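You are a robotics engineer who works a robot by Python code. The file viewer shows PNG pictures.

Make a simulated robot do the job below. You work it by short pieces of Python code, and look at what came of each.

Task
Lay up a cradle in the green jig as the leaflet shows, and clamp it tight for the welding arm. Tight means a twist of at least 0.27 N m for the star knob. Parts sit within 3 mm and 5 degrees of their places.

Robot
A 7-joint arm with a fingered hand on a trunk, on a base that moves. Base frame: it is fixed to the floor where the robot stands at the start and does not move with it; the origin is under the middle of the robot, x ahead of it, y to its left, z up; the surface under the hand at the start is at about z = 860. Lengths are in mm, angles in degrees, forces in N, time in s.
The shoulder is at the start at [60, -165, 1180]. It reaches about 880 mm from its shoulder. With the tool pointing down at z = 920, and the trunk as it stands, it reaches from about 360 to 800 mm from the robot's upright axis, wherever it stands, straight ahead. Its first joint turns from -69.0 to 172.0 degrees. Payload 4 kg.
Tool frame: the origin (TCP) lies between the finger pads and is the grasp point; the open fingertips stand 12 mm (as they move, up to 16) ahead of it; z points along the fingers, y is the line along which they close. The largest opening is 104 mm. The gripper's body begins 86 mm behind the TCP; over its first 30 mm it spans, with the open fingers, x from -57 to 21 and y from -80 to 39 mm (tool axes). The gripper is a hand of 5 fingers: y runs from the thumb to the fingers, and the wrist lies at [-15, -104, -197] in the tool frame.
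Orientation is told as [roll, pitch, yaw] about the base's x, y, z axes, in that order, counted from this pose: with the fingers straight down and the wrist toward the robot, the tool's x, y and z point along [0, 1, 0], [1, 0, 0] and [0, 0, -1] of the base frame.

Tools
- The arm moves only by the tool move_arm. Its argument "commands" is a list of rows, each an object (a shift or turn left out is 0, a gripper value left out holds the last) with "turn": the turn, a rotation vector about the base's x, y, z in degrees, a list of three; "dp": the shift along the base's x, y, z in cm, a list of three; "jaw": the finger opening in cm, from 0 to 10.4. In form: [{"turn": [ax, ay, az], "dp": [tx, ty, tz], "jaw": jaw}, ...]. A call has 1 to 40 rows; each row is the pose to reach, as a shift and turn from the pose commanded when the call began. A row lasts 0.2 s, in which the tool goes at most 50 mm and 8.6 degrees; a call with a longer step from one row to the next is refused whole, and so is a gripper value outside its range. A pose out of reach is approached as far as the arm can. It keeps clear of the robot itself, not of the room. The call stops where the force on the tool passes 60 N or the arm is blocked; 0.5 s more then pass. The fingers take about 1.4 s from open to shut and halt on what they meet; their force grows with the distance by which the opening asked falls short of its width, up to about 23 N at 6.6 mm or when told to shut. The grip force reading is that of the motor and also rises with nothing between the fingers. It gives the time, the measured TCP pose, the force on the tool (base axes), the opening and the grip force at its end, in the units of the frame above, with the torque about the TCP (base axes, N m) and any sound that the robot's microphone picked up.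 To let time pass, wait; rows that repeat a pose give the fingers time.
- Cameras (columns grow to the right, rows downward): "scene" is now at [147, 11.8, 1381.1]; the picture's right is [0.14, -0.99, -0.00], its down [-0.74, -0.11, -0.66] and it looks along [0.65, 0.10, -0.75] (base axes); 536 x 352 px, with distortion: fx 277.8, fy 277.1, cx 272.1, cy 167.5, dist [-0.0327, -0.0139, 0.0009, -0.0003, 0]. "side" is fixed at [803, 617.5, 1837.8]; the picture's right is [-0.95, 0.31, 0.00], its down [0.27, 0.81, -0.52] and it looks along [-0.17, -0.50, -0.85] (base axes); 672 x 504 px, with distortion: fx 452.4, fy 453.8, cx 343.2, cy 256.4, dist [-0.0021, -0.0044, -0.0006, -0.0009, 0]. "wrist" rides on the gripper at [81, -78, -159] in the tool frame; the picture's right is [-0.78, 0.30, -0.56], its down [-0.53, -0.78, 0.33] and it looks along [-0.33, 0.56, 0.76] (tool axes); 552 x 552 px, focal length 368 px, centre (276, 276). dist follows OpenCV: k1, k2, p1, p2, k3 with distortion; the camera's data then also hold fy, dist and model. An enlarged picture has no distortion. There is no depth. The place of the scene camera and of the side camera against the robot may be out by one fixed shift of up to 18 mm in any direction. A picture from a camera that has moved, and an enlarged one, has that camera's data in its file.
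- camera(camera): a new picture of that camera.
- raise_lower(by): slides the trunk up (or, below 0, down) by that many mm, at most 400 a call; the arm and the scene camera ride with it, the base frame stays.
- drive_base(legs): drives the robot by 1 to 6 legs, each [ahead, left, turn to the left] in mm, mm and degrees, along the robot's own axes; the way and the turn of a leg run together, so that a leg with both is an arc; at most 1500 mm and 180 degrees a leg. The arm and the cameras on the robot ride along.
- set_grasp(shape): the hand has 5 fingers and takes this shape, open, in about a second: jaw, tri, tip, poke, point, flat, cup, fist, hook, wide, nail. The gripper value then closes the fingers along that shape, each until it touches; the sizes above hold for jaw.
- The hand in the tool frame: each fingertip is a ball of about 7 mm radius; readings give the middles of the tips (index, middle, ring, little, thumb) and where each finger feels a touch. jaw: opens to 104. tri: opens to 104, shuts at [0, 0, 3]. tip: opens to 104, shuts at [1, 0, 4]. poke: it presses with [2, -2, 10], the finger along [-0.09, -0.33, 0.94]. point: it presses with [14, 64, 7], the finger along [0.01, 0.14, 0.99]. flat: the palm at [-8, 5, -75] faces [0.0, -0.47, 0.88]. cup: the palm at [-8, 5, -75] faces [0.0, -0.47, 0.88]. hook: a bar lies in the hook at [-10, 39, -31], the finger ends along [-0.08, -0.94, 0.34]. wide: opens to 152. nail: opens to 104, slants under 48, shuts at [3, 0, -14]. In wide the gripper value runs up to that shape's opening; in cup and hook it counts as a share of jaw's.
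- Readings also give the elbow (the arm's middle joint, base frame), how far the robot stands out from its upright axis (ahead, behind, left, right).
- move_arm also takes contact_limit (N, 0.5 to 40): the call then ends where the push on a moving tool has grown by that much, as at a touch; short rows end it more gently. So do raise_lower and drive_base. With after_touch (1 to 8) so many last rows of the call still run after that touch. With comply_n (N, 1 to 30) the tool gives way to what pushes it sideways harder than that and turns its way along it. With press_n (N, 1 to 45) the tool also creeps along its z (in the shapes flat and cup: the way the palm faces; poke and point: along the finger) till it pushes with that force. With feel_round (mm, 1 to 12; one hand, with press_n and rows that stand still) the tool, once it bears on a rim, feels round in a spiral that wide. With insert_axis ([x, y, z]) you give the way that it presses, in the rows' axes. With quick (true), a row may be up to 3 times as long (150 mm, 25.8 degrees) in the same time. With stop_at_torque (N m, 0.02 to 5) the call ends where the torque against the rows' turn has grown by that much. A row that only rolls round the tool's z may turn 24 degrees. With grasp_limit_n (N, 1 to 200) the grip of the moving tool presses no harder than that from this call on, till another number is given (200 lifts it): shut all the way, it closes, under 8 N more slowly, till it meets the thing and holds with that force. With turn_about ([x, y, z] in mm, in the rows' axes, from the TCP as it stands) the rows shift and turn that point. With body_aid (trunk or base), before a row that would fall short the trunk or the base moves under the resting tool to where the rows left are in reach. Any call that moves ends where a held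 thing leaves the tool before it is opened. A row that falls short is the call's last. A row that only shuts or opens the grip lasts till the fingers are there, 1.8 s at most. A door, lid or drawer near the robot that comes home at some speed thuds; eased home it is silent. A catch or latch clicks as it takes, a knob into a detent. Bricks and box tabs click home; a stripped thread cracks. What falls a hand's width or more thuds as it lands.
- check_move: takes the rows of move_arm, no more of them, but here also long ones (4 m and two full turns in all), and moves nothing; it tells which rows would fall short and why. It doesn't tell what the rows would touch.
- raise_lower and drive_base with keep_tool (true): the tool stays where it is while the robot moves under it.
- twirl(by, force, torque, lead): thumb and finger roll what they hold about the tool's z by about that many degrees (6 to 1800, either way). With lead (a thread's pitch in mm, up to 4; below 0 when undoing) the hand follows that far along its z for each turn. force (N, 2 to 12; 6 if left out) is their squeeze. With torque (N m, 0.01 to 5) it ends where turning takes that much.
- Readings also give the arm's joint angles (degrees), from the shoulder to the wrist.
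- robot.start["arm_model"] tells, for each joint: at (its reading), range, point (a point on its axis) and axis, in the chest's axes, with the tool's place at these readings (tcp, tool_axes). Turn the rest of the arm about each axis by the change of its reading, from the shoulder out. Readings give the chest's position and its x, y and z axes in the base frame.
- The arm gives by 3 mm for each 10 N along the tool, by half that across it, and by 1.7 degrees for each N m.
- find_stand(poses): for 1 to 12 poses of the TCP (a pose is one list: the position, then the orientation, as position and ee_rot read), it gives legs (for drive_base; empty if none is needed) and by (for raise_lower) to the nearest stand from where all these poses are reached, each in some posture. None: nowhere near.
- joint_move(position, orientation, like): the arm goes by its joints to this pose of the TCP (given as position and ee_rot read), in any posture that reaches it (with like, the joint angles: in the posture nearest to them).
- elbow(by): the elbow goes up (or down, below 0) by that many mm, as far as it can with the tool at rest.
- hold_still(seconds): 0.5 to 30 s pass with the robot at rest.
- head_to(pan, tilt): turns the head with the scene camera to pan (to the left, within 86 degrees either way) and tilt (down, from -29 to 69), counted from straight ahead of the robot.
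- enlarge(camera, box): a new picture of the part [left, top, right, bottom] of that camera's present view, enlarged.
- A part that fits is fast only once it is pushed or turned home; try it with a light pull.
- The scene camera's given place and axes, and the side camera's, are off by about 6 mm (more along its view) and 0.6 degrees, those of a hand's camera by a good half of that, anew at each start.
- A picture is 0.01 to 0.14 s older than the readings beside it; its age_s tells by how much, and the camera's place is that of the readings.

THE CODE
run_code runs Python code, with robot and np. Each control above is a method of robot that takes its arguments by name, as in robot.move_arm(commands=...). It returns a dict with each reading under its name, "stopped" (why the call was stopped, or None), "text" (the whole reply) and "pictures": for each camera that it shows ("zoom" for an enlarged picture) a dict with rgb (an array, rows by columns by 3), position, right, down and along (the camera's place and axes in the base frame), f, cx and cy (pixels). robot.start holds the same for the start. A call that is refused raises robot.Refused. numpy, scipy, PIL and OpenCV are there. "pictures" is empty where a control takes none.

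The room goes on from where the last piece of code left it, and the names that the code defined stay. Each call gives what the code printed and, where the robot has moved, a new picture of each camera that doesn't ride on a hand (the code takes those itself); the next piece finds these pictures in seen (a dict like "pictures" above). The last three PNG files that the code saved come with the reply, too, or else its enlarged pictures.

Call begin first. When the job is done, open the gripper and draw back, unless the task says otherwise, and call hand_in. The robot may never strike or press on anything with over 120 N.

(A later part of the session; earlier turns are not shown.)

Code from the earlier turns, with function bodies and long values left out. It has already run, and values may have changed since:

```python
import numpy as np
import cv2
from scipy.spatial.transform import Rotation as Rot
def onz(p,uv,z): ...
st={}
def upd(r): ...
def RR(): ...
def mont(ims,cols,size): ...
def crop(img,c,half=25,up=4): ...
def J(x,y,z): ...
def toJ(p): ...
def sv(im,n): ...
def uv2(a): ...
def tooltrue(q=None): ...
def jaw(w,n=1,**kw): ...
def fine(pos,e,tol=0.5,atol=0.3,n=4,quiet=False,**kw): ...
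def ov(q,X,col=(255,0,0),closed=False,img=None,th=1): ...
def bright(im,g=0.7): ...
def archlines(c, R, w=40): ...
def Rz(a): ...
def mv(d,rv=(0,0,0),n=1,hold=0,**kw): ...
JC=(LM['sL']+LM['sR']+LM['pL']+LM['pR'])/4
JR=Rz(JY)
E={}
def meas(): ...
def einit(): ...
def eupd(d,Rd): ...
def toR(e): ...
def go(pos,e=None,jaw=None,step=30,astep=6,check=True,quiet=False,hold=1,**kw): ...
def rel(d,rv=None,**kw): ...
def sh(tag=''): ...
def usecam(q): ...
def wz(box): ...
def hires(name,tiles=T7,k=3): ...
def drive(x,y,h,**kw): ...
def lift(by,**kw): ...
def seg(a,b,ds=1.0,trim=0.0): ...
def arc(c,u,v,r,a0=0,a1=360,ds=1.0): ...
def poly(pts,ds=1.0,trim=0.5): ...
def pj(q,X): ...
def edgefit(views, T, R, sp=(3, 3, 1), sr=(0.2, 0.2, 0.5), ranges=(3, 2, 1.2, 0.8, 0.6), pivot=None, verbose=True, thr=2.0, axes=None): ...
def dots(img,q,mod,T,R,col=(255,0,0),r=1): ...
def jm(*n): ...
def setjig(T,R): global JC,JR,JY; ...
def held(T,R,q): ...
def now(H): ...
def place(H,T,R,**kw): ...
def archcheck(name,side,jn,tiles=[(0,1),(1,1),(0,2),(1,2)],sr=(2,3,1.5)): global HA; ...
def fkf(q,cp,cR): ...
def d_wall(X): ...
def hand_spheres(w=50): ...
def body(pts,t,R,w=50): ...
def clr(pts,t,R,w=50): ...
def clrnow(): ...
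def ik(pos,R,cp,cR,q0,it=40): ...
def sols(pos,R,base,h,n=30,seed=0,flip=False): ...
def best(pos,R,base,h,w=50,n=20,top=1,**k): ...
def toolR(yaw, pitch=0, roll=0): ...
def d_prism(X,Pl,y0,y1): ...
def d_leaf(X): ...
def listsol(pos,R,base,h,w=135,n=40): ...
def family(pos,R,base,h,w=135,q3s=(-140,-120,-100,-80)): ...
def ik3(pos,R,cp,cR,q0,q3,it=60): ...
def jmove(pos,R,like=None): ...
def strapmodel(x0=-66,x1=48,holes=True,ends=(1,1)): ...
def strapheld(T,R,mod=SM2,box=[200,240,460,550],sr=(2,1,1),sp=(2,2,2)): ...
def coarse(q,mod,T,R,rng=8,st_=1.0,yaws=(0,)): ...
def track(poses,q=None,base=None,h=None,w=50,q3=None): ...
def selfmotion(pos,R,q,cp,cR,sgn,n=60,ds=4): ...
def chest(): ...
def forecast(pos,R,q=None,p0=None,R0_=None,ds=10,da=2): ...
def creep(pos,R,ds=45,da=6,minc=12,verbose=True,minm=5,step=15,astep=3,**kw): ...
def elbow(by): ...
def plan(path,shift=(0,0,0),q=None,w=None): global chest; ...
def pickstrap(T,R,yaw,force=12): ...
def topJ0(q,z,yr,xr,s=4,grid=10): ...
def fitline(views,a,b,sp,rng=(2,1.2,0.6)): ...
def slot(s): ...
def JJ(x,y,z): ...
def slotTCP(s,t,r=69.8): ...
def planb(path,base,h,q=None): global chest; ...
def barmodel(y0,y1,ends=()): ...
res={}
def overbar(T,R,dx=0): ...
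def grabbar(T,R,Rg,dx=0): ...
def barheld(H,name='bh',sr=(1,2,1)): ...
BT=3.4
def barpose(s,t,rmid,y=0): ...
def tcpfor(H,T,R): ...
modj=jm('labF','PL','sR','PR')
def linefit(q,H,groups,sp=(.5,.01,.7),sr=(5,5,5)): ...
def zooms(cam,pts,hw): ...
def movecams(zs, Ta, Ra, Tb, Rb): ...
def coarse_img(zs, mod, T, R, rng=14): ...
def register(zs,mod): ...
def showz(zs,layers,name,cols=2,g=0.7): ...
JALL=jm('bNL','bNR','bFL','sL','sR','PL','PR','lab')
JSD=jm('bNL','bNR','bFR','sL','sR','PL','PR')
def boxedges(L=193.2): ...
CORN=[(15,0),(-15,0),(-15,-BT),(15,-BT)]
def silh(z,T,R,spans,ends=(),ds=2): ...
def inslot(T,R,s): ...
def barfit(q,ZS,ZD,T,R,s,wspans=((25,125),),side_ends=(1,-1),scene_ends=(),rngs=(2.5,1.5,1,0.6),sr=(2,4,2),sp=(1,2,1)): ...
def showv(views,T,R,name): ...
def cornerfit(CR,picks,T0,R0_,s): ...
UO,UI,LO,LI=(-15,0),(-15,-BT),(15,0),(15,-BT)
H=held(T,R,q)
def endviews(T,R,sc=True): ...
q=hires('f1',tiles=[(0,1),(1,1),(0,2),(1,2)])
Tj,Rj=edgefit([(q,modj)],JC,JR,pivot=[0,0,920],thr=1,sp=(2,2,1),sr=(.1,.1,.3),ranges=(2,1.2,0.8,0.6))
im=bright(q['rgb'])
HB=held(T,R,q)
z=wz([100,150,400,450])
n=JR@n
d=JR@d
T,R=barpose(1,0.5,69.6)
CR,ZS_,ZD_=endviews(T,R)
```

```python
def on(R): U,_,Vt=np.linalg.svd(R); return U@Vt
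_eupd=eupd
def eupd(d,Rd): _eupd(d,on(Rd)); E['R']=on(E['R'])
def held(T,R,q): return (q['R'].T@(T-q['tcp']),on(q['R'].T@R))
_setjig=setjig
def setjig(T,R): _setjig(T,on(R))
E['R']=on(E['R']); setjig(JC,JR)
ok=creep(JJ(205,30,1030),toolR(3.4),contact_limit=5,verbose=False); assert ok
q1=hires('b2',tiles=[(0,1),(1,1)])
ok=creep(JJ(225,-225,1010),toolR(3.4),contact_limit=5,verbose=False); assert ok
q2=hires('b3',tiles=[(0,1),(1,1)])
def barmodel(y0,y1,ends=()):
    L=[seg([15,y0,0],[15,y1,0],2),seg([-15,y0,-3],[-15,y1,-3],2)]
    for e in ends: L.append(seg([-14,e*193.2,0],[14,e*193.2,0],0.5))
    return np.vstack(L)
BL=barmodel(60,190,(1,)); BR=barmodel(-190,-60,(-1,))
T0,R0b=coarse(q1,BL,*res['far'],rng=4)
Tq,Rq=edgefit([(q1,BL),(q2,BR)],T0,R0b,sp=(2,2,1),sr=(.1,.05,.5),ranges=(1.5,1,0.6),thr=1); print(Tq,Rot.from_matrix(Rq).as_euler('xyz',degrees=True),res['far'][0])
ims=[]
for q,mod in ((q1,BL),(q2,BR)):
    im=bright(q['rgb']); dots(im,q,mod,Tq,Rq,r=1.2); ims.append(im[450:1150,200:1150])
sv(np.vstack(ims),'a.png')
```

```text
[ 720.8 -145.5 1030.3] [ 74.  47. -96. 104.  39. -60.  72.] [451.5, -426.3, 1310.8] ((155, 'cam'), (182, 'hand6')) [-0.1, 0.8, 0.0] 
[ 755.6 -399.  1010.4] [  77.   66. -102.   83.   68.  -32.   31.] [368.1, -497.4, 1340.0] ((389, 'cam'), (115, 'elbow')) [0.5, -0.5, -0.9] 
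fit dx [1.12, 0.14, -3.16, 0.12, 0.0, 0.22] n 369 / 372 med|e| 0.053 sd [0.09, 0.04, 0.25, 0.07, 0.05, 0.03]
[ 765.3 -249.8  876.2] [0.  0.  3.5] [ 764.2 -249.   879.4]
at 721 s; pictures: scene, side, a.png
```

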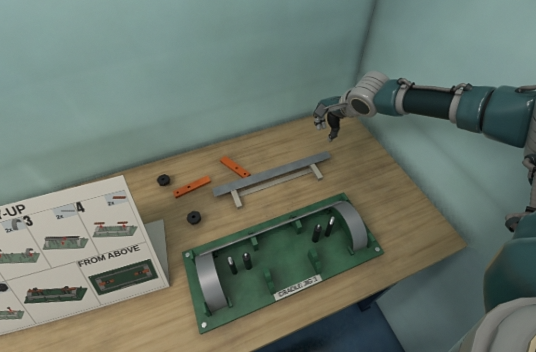

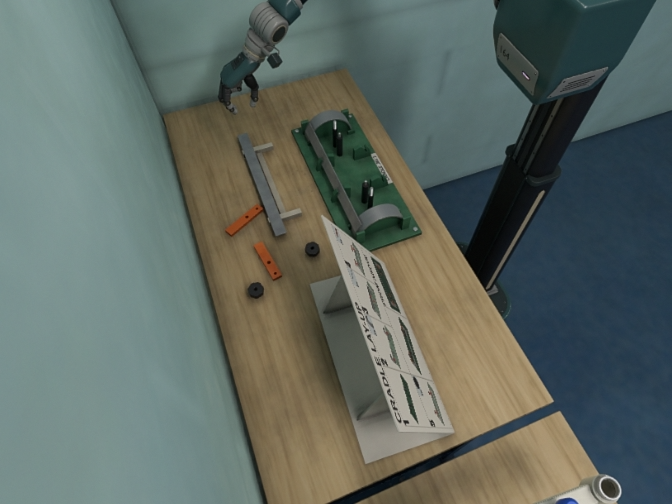

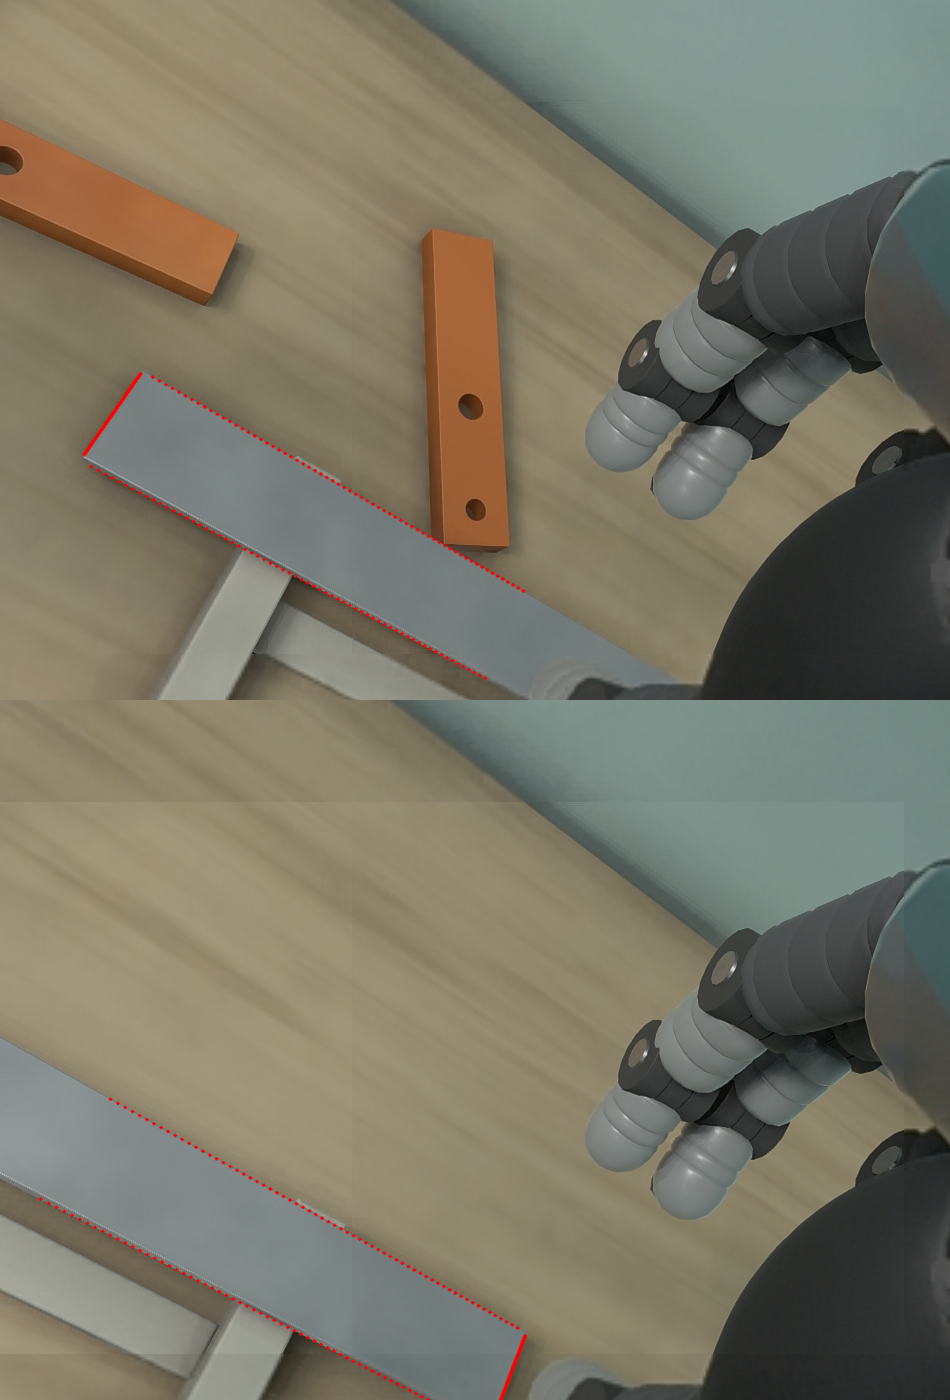

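```python
Tq=np.array([764.3,-249.3,879.1]); Rq=Rz(3.45)
jaw(42,2)
BG=np.vstack([seg([15,25,0],[15,110,0],2),seg([-15,10,-3],[-15,110,-3],2)])
Tn,Rn,Rg,q=overbar(Tq,Rq,dx=0)
im=bright(q['rgb']); dots(im,q,BG,Tn,Rn); a=im[500:1300,100:1150]
assert abs(Tn[2]-879.1)<1 and np.linalg.norm(Tn-Tq)<2
HB=grabbar(Tn,Rn,Rg,-0.3)
HB2,im,q=barheld(HB); sv(np.vstack([a,im[500:1300,100:1150]]),'a.png')
```

```text
[ 764.8 -248.8  929.8] [ 65.  49. -97.  83.  38. -38.  62.] [428.2, -437.7, 1278.4] ((235, 'cam'), (141, 'hand6')) [0.0, 0.1, -0.3] 
 est [ 764.2 -249.2  899.3] [-0.  -0.7  3.5] F [-0.3, -0.4, -0.2] T [0.0, -0.01, 0.02] open 42.2 ff 0.1 stop None 
 est [ 764.6 -249.4  895.7] [ 0.  -0.7  3.4] F [0.1, 0.6, 0.3] T [-0.02, -0.01, -0.02] open 42.2 ff 0.0 stop None 
fit dx [0.36, -0.0, -0.23, -0.0, 0.0, -0.03] n 92 / 92 med|e| 0.054 sd [0.13, 0.01, 0.26, 0.02, 0.02, 0.06]
[ 764.7 -249.3  878.9]
 est [ 764.5 -249.2  886. ] [-0.  -0.7  3.5] F [0.5, -0.1, -0.1] T [-0.03, 0.02, 0.03] open 42.2 ff 0.0 stop None 
 est [ 764.3 -249.2  880.6] [ 0.  -0.7  3.4] F [0.2, -0.1, 0.1] T [0.01, 0.0, -0.02] open 42.2 ff 0.1 stop None 
 est [ 764.3 -249.2  880.6] [ 0.  -0.7  3.4] F [0.1, -0.1, -0.3] T [0.01, 0.02, 0.02] open 26.7 ff 11.9 stop None {'mean force': [-0.36, 0.01, -0.08], 'touch': [[7.9, 14.9, 4.1], [-8.6, 15.3, 4.1], None, None, [0.9, -15.1, 2.8]]}
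 est [ 764.4 -249.3  888.8] [ 0.  -0.7  3.4] F [0.5, 0.5, -3.5] T [0.02, 0.01, 0.01] open 26.2 ff 11.7 stop None {'mean force': [0.02, 0.27, -2.83], 'touch': [[7.8, 14.8, 3.6], [-9.6, 16.0, 3.8], None, None, [-0.6, -15.0, 3.0]]}
 est [ 764.4 -249.3  888.8] [ 0.  -0.7  3.4] F [0.7, -0.1, -3.4] T [-0.05, 0.02, 0.01] open 26.3 ff 11.6 stop None {'mean force': [-0.16, 0.01, -3.29], 'touch': [[8.1, 15.3, 3.9], [-8.3, 15.7, 4.5], None, None, [-0.8, -14.8, 2.4]]}
fit dx [-0.07, 0.0, -0.17, 0.02, 1.24, 0.71] n 79 / 92 med|e| 0.208 sd [0.31, 0.01, 0.62, 0.72, 0.93, 0.36]
in tool [-0.1 -0.1  1.9] [-180.    -1.9   89.3]
at 740 s; pictures: scene, side, a.png
```

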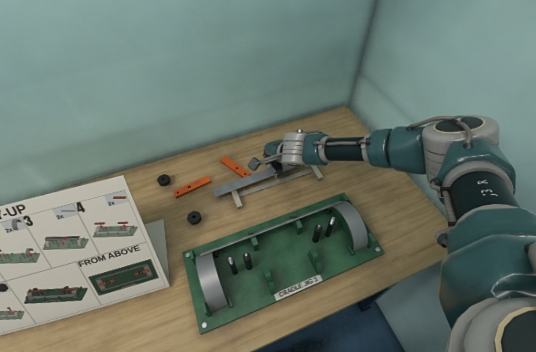

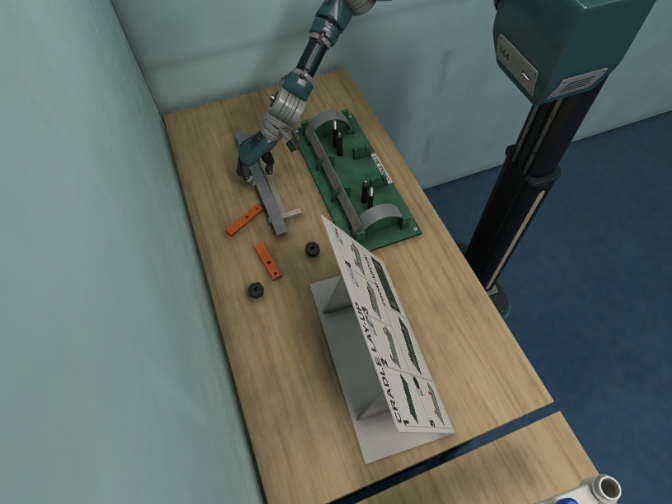

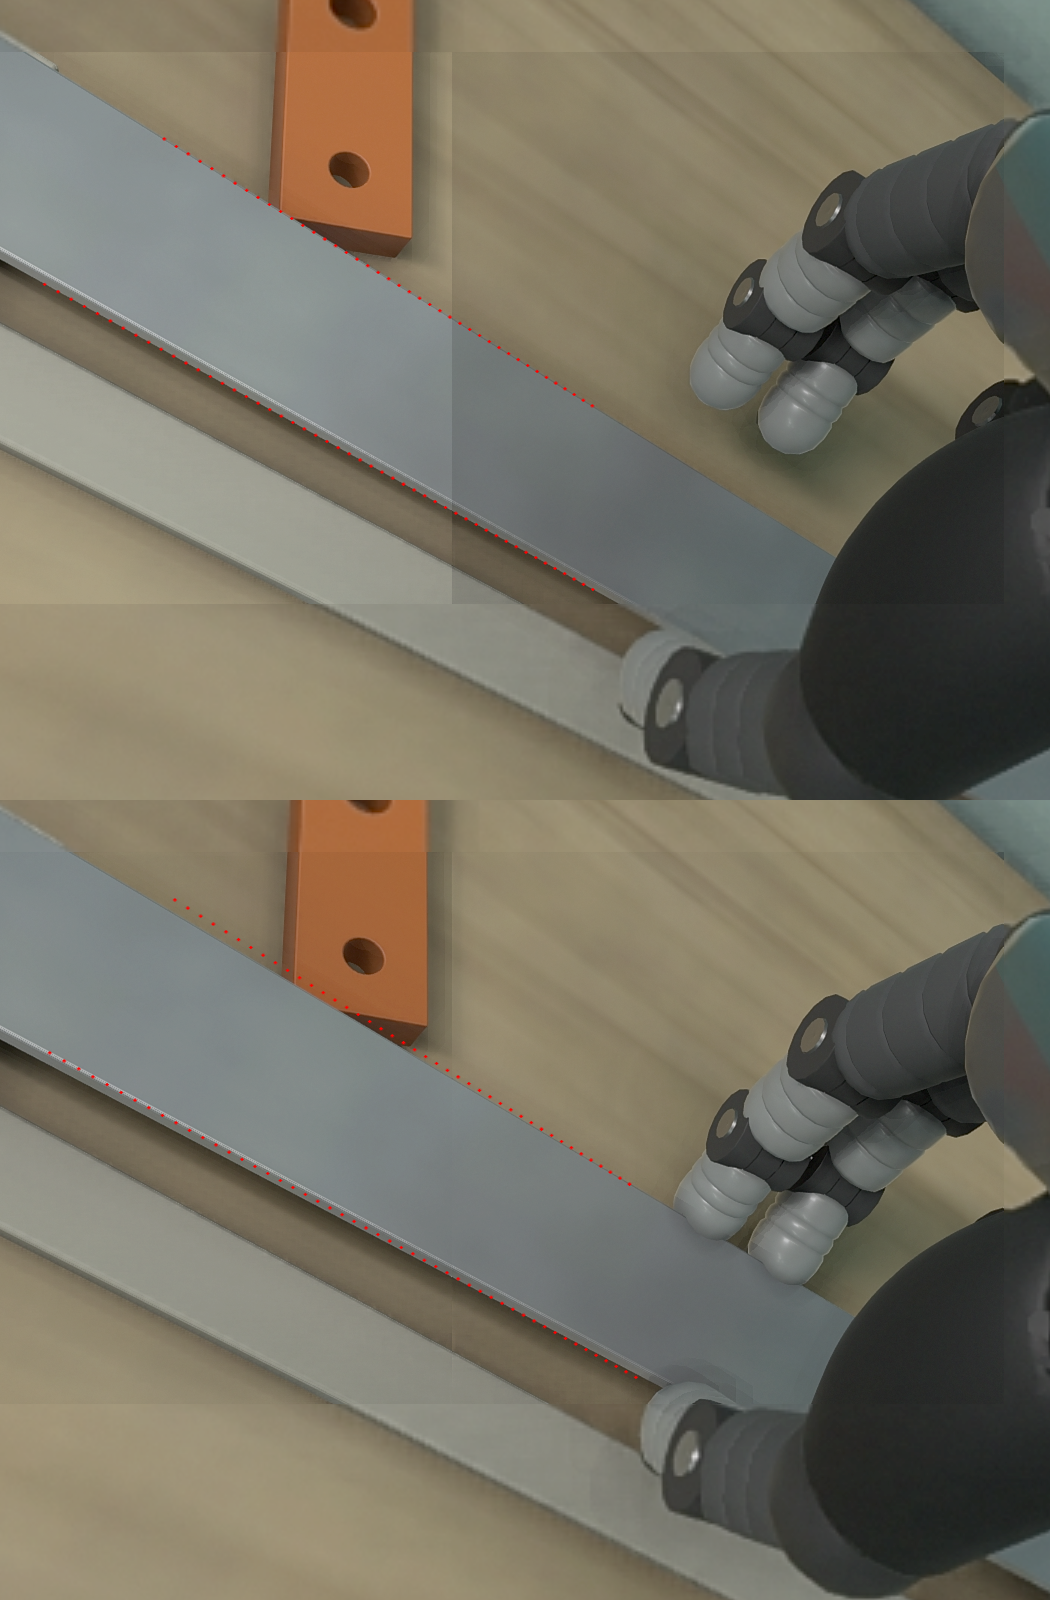

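```python
ok=creep([764,-249,1000],E['R'].copy(),step=8,contact_limit=5,verbose=False); assert ok
ok=creep([740,-200,1090],toolR(3.4),step=8,contact_limit=5,verbose=False); assert ok
drive(-235,-40,3.4); lift(-85)
path=[(JJ(-115,0,985),toolR(3.4,-30)),(slotTCP(-1,-26,92),toolR(3.4,-58.5)),(slotTCP(-1,0),toolR(3.4,-58.5))]
plan(path); robot.head_to(pan=-12,tilt=42)
```

```text
[ 764.6 -249.  1000.6] [ 72.  54. -96.  91.  45. -45.  58.] [417.6, -455.3, 1312.4] ((239, 'cam'), (148, 'hand6')) [0.0, -1.0, -2.3] 
[ 739.8 -199.9 1089.9] [ 81.  54. -94. 104.  50. -59.  62.] [428.1, -459.5, 1344.7] ((224, 'cam'), (154, 'elbow')) [-0.1, 0.2, -3.7] 
drive est [ 380.  -193.8 1089.8] [ 0.3 -0.2  3.9] F [0.5, 0.2, -2.4] T [0.01, 0.02, -0.01] open 26.7 ff 12.0 stop None {'touch': [[9.2, 15.1, 2.7], [-8.8, 15.1, 3.7], None, None, [0.1, -14.6, 3.1]]}
base [-229.7, -43.7, 3.6]
trunk est [ 378.1 -194.3 1006.3] [ 0.2 -0.2  3.9] F [-0.7, -0.3, -3.0] T [0.0, 0.0, 0.0] open 26.7 ff 12.3 stop None {'touch': [[8.8, 15.6, 3.1], [-8.7, 15.0, 3.8], None, None, [-0.1, -14.5, 3.0]]}
[-225.1, -45.7, 1291.8]
   [ 403. -195.  985.] [ 64.  57. -91. 108.  -5. -52.  94.] (35, 4) clr 167 elbow z 1203
   [ 450. -192.  944.] [ 48.  45. -88.  86. -59. -57. 130.] (36, 4) clr 169 elbow z 1121
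   [ 456. -191.  910.] [ 46.  42. -89.  78. -63. -57. 135.] (37, 7) clr 218 elbow z 1106
at 757 s; pictures: scene, side
```

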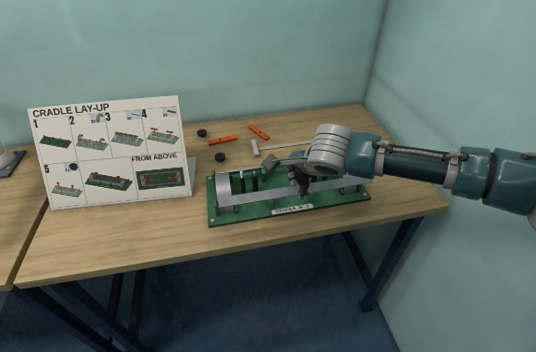

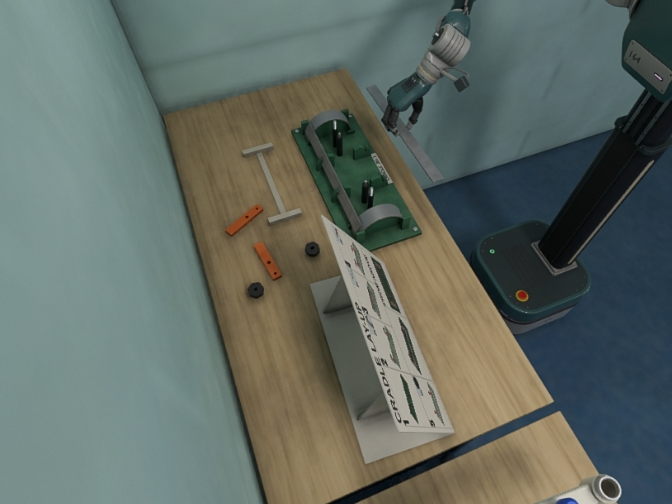

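```python
HB=(np.array([-0.1,-0.2,1.6]),Rot.from_euler('xyz',[-179.8,-0.5,90.0],degrees=True).as_matrix())
ok=creep(*path[0],step=8,astep=2,contact_limit=5,verbose=False); assert ok
ok=creep(*tcpfor(HB,*barpose(-1,-28,95)),step=8,astep=2,contact_limit=5,verbose=False); assert ok
upd(robot.hold_still(seconds=2)); sh()
q=hires('n0',tiles=[(0,0),(1,0),(0,1),(1,1),(0,2),(1,2)])
im=bright(q['rgb']); dots(im,q,boxedges(),*now(HB),r=1.2); dots(im,q,jm('lab','sL','PL','sR','PR','bNL','bFL','bFR'),JC,JR,(255,255,0)); sv(cv2.resize(im,(1104,1104),interpolation=cv2.INTER_AREA),'a.png')
```

```text
[ 387.3 -192.5 1000.1] [ 77.  56. -93. 108.  32. -55.  72.] [55.9, -461.8, 1243.0] ((321, 'hand2'), (170, 'elbow')) [-0.1, 0.1, -0.4] stopped in row 3: the held thing left the tool; the commanded pose is now the measured one
Traceback (most recent call last):
  File "code108", line 2, in <module>
    ok=creep(*path[0],step=8,astep=2,contact_limit=5,verbose=False); assert ok
                                                                            ^^
AssertionError
at 759 s; pictures: scene, side
```

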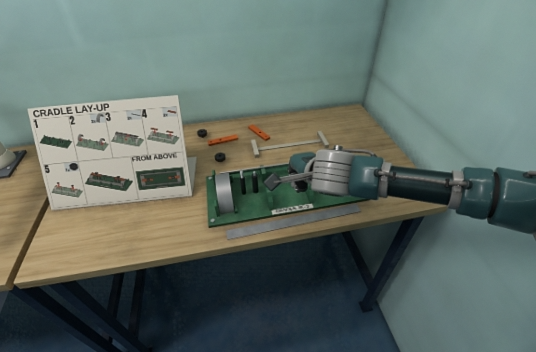

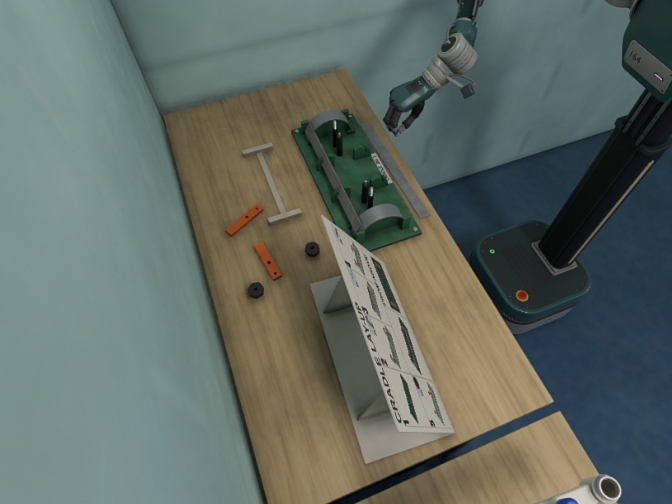

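```python
einit()
print(E['p'], st.get('base'), st.keys())
r=robot.camera(camera='scene'); sc=r['pictures']['scene']
r=robot.camera(camera='side'); sd=r['pictures']['side']
r=robot.camera(camera='wrist'); wr=r['pictures']['wrist']
import cv2
from PIL import Image
Image.fromarray(cv2.resize(sc['rgb'],None,fx=2.5,fy=2.5,interpolation=cv2.INTER_CUBIC)).save('a.png')
Image.fromarray(cv2.resize(sd['rgb'],None,fx=2,fy=2,interpolation=cv2.INTER_CUBIC)).save('b.png')
Image.fromarray(cv2.resize(wr['rgb'],None,fx=2,fy=2,interpolation=cv2.INTER_CUBIC)).save('c.png')
```

```text
[ 387.3 -192.5 1000.1] None dict_keys(['stopped', 'text', 'time_s', 'position', 'ee_rot', 'ft_force', 'ft_torque', 'opening', 'finger_force', 'shape', 'fingertips', 'joint angles', 'elbow', "joints allow a turn about the tool's z of", 'trunk travel left (down, up)', 'robot x, y, heading', 'stands out', 'chest position', 'chest axes', 'head pan, tilt', 'stopped in row 3'])
at 759 s; pictures: a.png, b.png, c.png
```

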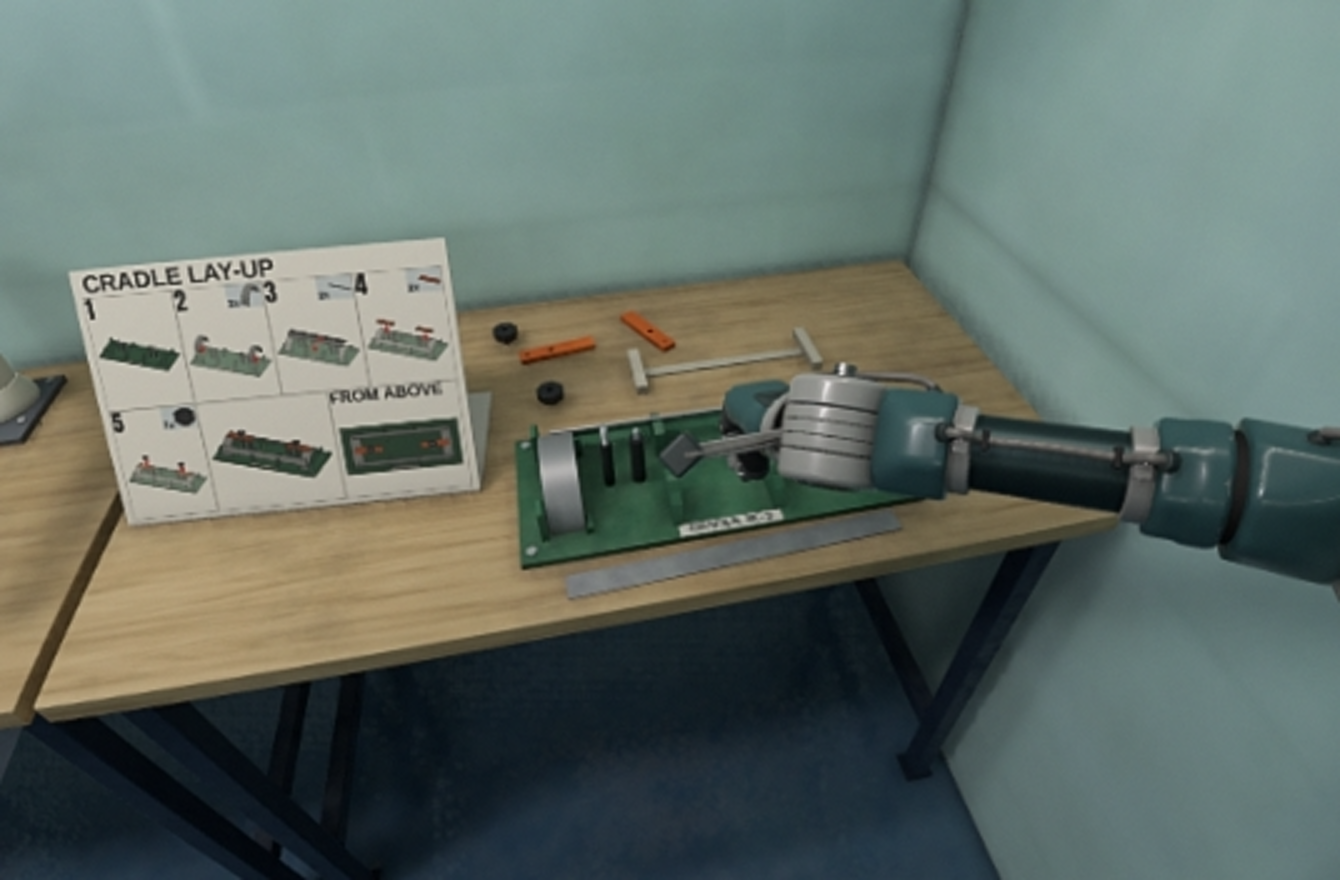

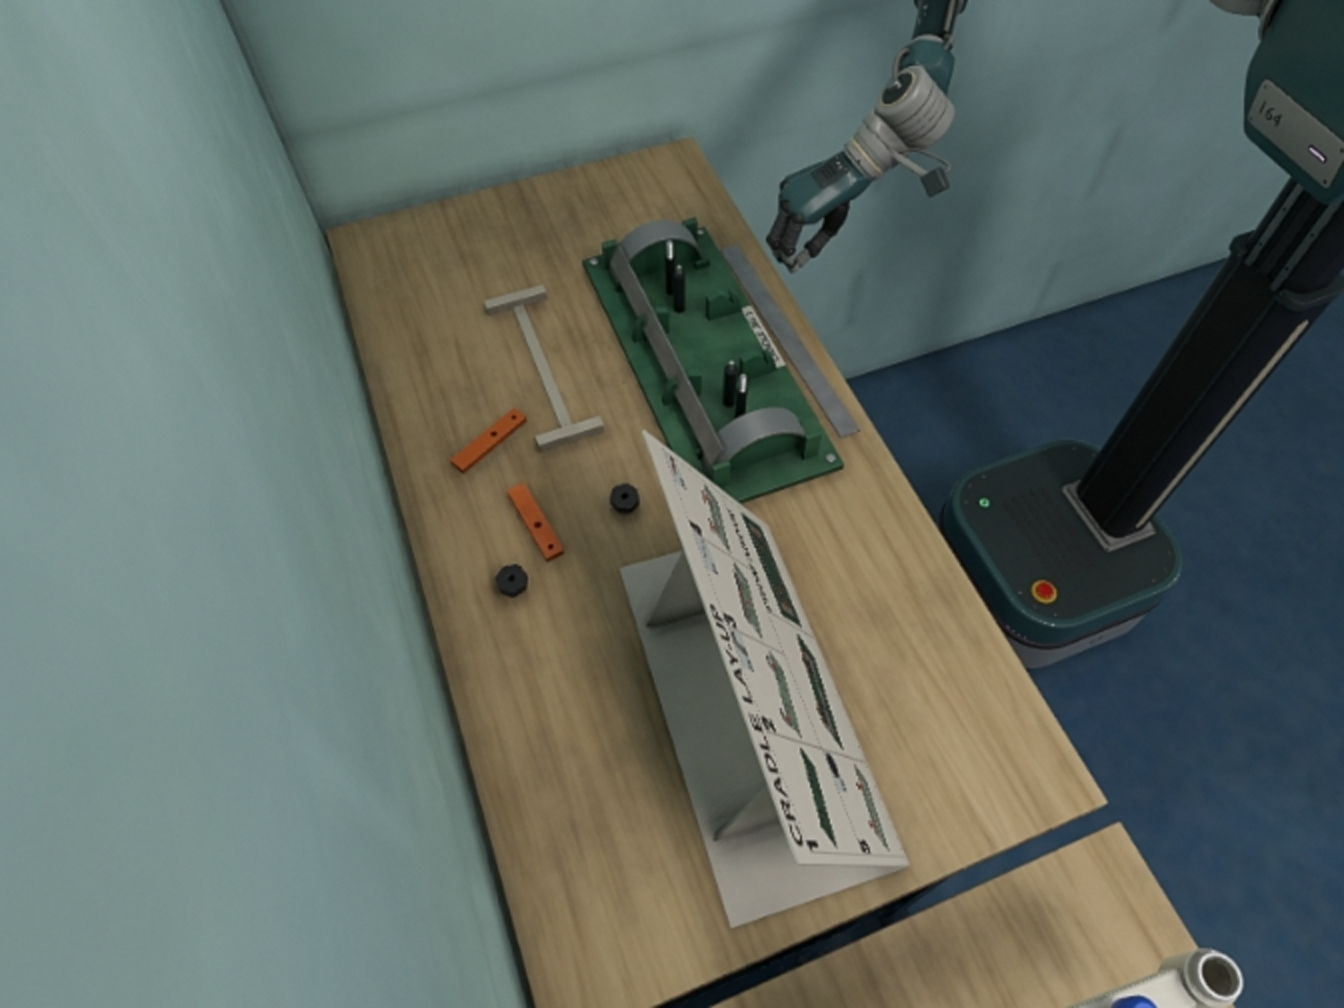

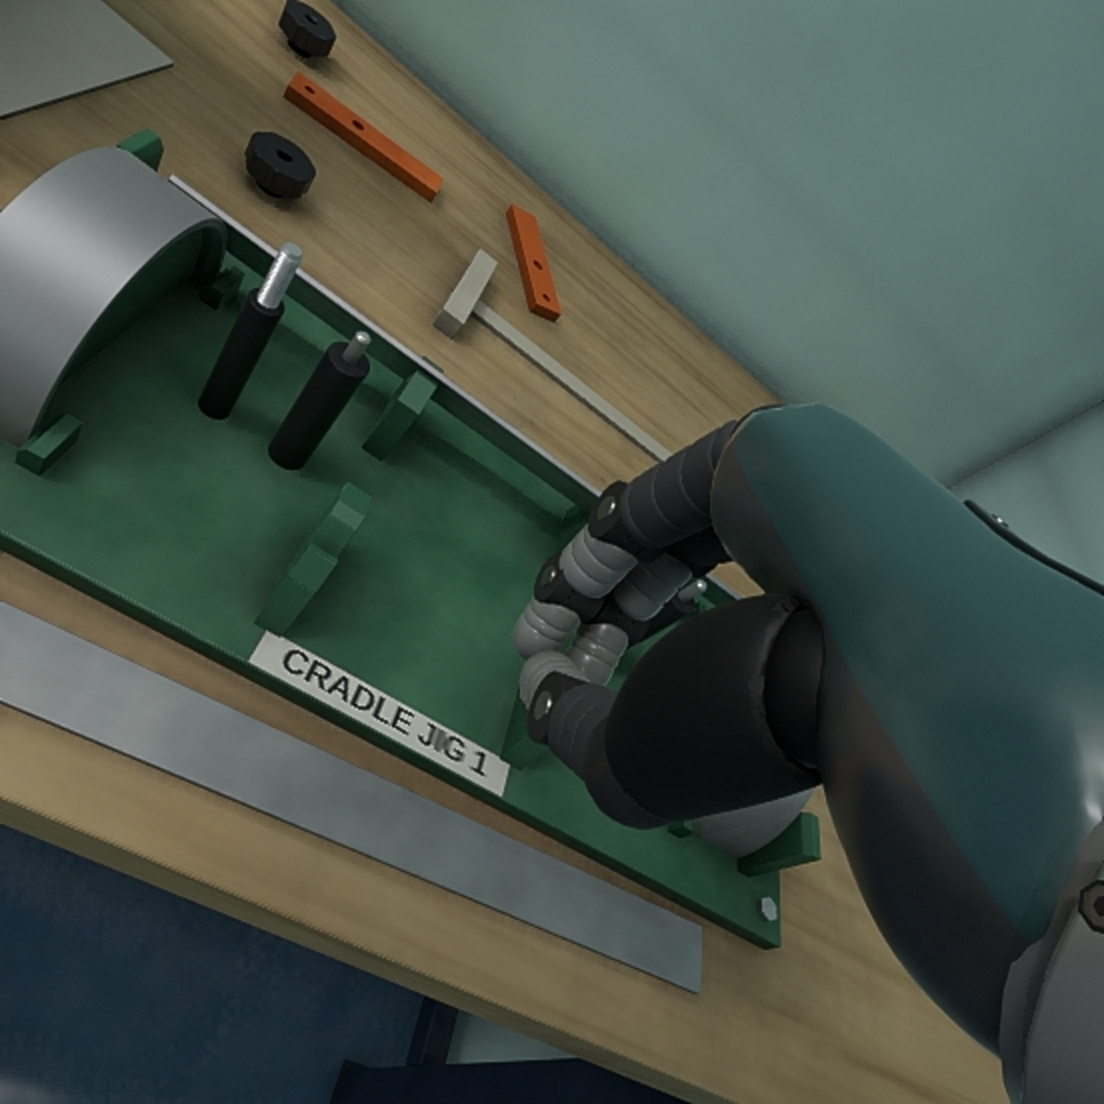

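```python
import inspect
q=hires('fb0',tiles=[(0,1),(1,1),(0,2),(1,2),(2,2),(0,0),(1,0)])
sv(bright(q['rgb']),'a.png')
print(BT,JC,JR)
```

```text
3.4 [ 518.5 -187.5    0.4] [[ 1.  -0.1  0. ]
 [ 0.1  1.  -0. ]
 [-0.   0.   1. ]]
at 759 s; pictures: a.png
```

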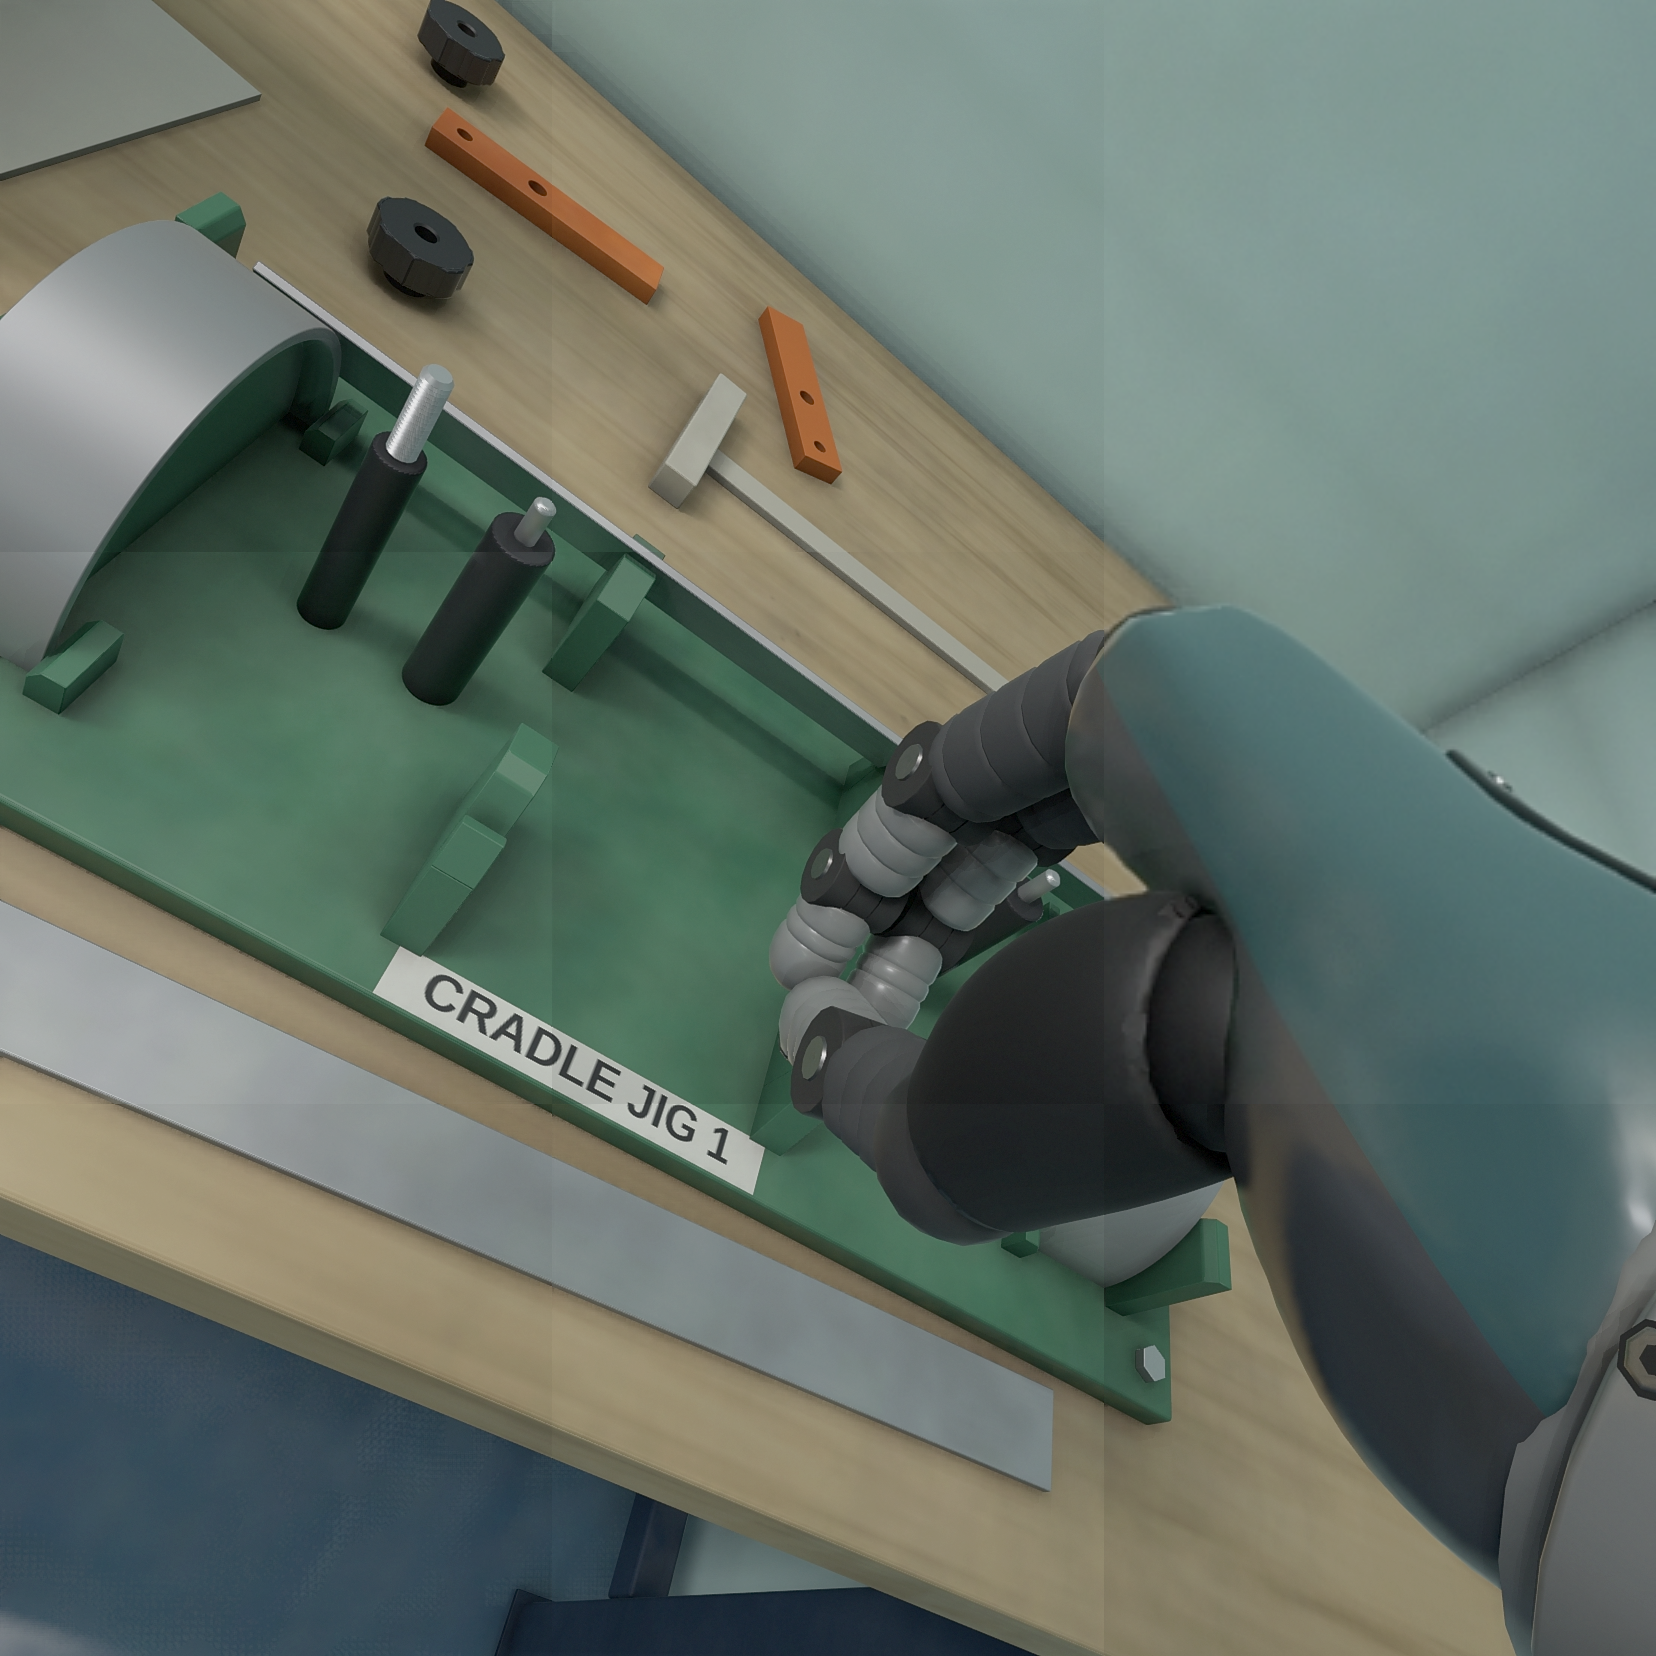

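```python
np.set_printoptions(precision=2,suppress=True)
Tj,Rj=edgefit([(q,jm('lab','fiL','sL','PL','bNL'))],JC,JR,sp=(2,2,1),sr=(.1,.1,.3),ranges=(2,1,0.6),thr=1); print(Tj,np.degrees(np.arctan2(Rj[1,0],Rj[0,0])))
setjig(Tj,Rj)
for uv in [(1053,1391),(1049,1489),(0,901),(0,1052)]:
    print(uv,toJ(onz(q,uv,863.4)))
for uv in [(0,1198),(1100,1652)]:
    print('edge',uv,toJ(onz(q,uv,860)))
for uv in [(1170,1420),(0,795)]:
    print('plate',uv,toJ(onz(q,uv,871.7)))
```

```text
fit dx [-0.9, -0.27, 1.16, -0.06, -0.01, 0.02] n 219 / 343 med|e| 0.064 sd [1.13, 0.66, 0.13, 0.04, 0.07, 0.03]
[ 517.62 -187.83    1.53] 3.504137837054418
(1053, 1391) [-105.66 -192.59  861.82]
(1049, 1489) [-134.63 -192.89  861.82]
(0, 901) [-116.79  138.85  861.92]
(0, 1052) [-145.96  118.74  861.91]
edge (0, 1198) [-170.45  101.47  858.51]
edge (1100, 1652) [-169.98 -220.45  858.42]
plate (1170, 1420) [ -99.67 -240.02  870.11]
plate (0, 795) [-98.57 152.33 870.22]
at 759 s; pictures: none, as the robot has not moved
```

```python
ok=creep([385,-192,990],toolR(3.4,0)); print(ok)
upd(robot.set_grasp(shape='nail')); print(st['opening'],st['fingertips'])
ims=[]
for w in (60,48,40,34,28,20):
    jaw(w,2); print(w,st['opening'],st['fingertips'])
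    if w in (40,28):
        z=robot.enlarge(camera='side',box=[372,85,442,145])['pictures']['zoom']; ims.append(z['rgb'])
        z2=wz([200,240,380,420]); ims.append(z2['rgb'])
for i in ims: print(i.shape)
sv(np.hstack([bright(cv2.resize(i,(700,int(700*i.shape[0]/i.shape[1])))) for i in ims[0::2]]),'a.png')
sv(np.hstack([bright(cv2.resize(i,(700,700))) for i in ims[1::2]]),'b.png')
```

```text
[ 386.45 -192.31  994.59] [ 78.  55. -94. 105.  41. -56.  67.] [60.4, -460.0, 1247.5] ((316, 'hand2'), (175, 'elbow')) [0.3, -0.4, 0.1] 
[ 384.82 -192.11  989.91] [ 80.  53. -94. 102.  48. -58.  62.] [71.1, -452.6, 1250.5] ((313, 'hand2'), (182, 'elbow')) [-0.5, 0.7, -0.3] 
True
96.0 [[1.2, 56.2, 3.2], [-8.9, -2.9, -45.3], [-24.8, -6.5, -54.7], [-36.0, -9.4, -61.9], [-0.2, -58.7, 2.1]]
60 59.8 [[-0.1, 36.6, -5.5], [-8.7, -4.1, -47.5], [-24.8, -6.5, -54.7], [-36.0, -9.4, -61.9], [-0.4, -38.4, -5.5]]
48 48.7 [[1.6, 31.5, -14.4], [-8.7, -4.1, -47.5], [-24.8, -6.5, -54.7], [-36.0, -9.4, -61.9], [0.8, -30.8, -14.4]]
40 40.1 [[2.1, 27.2, -13.5], [-8.7, -4.1, -47.5], [-24.8, -6.5, -54.7], [-35.9, -7.4, -61.5], [0.7, -28.1, -14.9]]
34 34.3 [[2.2, 24.1, -13.5], [-8.7, -4.1, -47.5], [-24.8, -6.5, -54.7], [-36.5, -8.3, -62.4], [0.9, -25.5, -14.9]]
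28 27.5 [[2.6, 20.7, -13.2], [-8.7, -4.1, -47.5], [-25.4, -7.4, -56.1], [-36.5, -8.3, -62.4], [2.1, -22.7, -14.8]]
20 19.1 [[2.4, 16.9, -13.9], [-9.6, -4.8, -47.6], [-25.0, -6.8, -54.7], [-35.9, -7.4, -62.2], [2.7, -17.2, -15.2]]
(506, 672, 3)
(552, 552, 3)
(506, 672, 3)
(552, 552, 3)
at 769 s; pictures: scene, side, a.png, b.png
```

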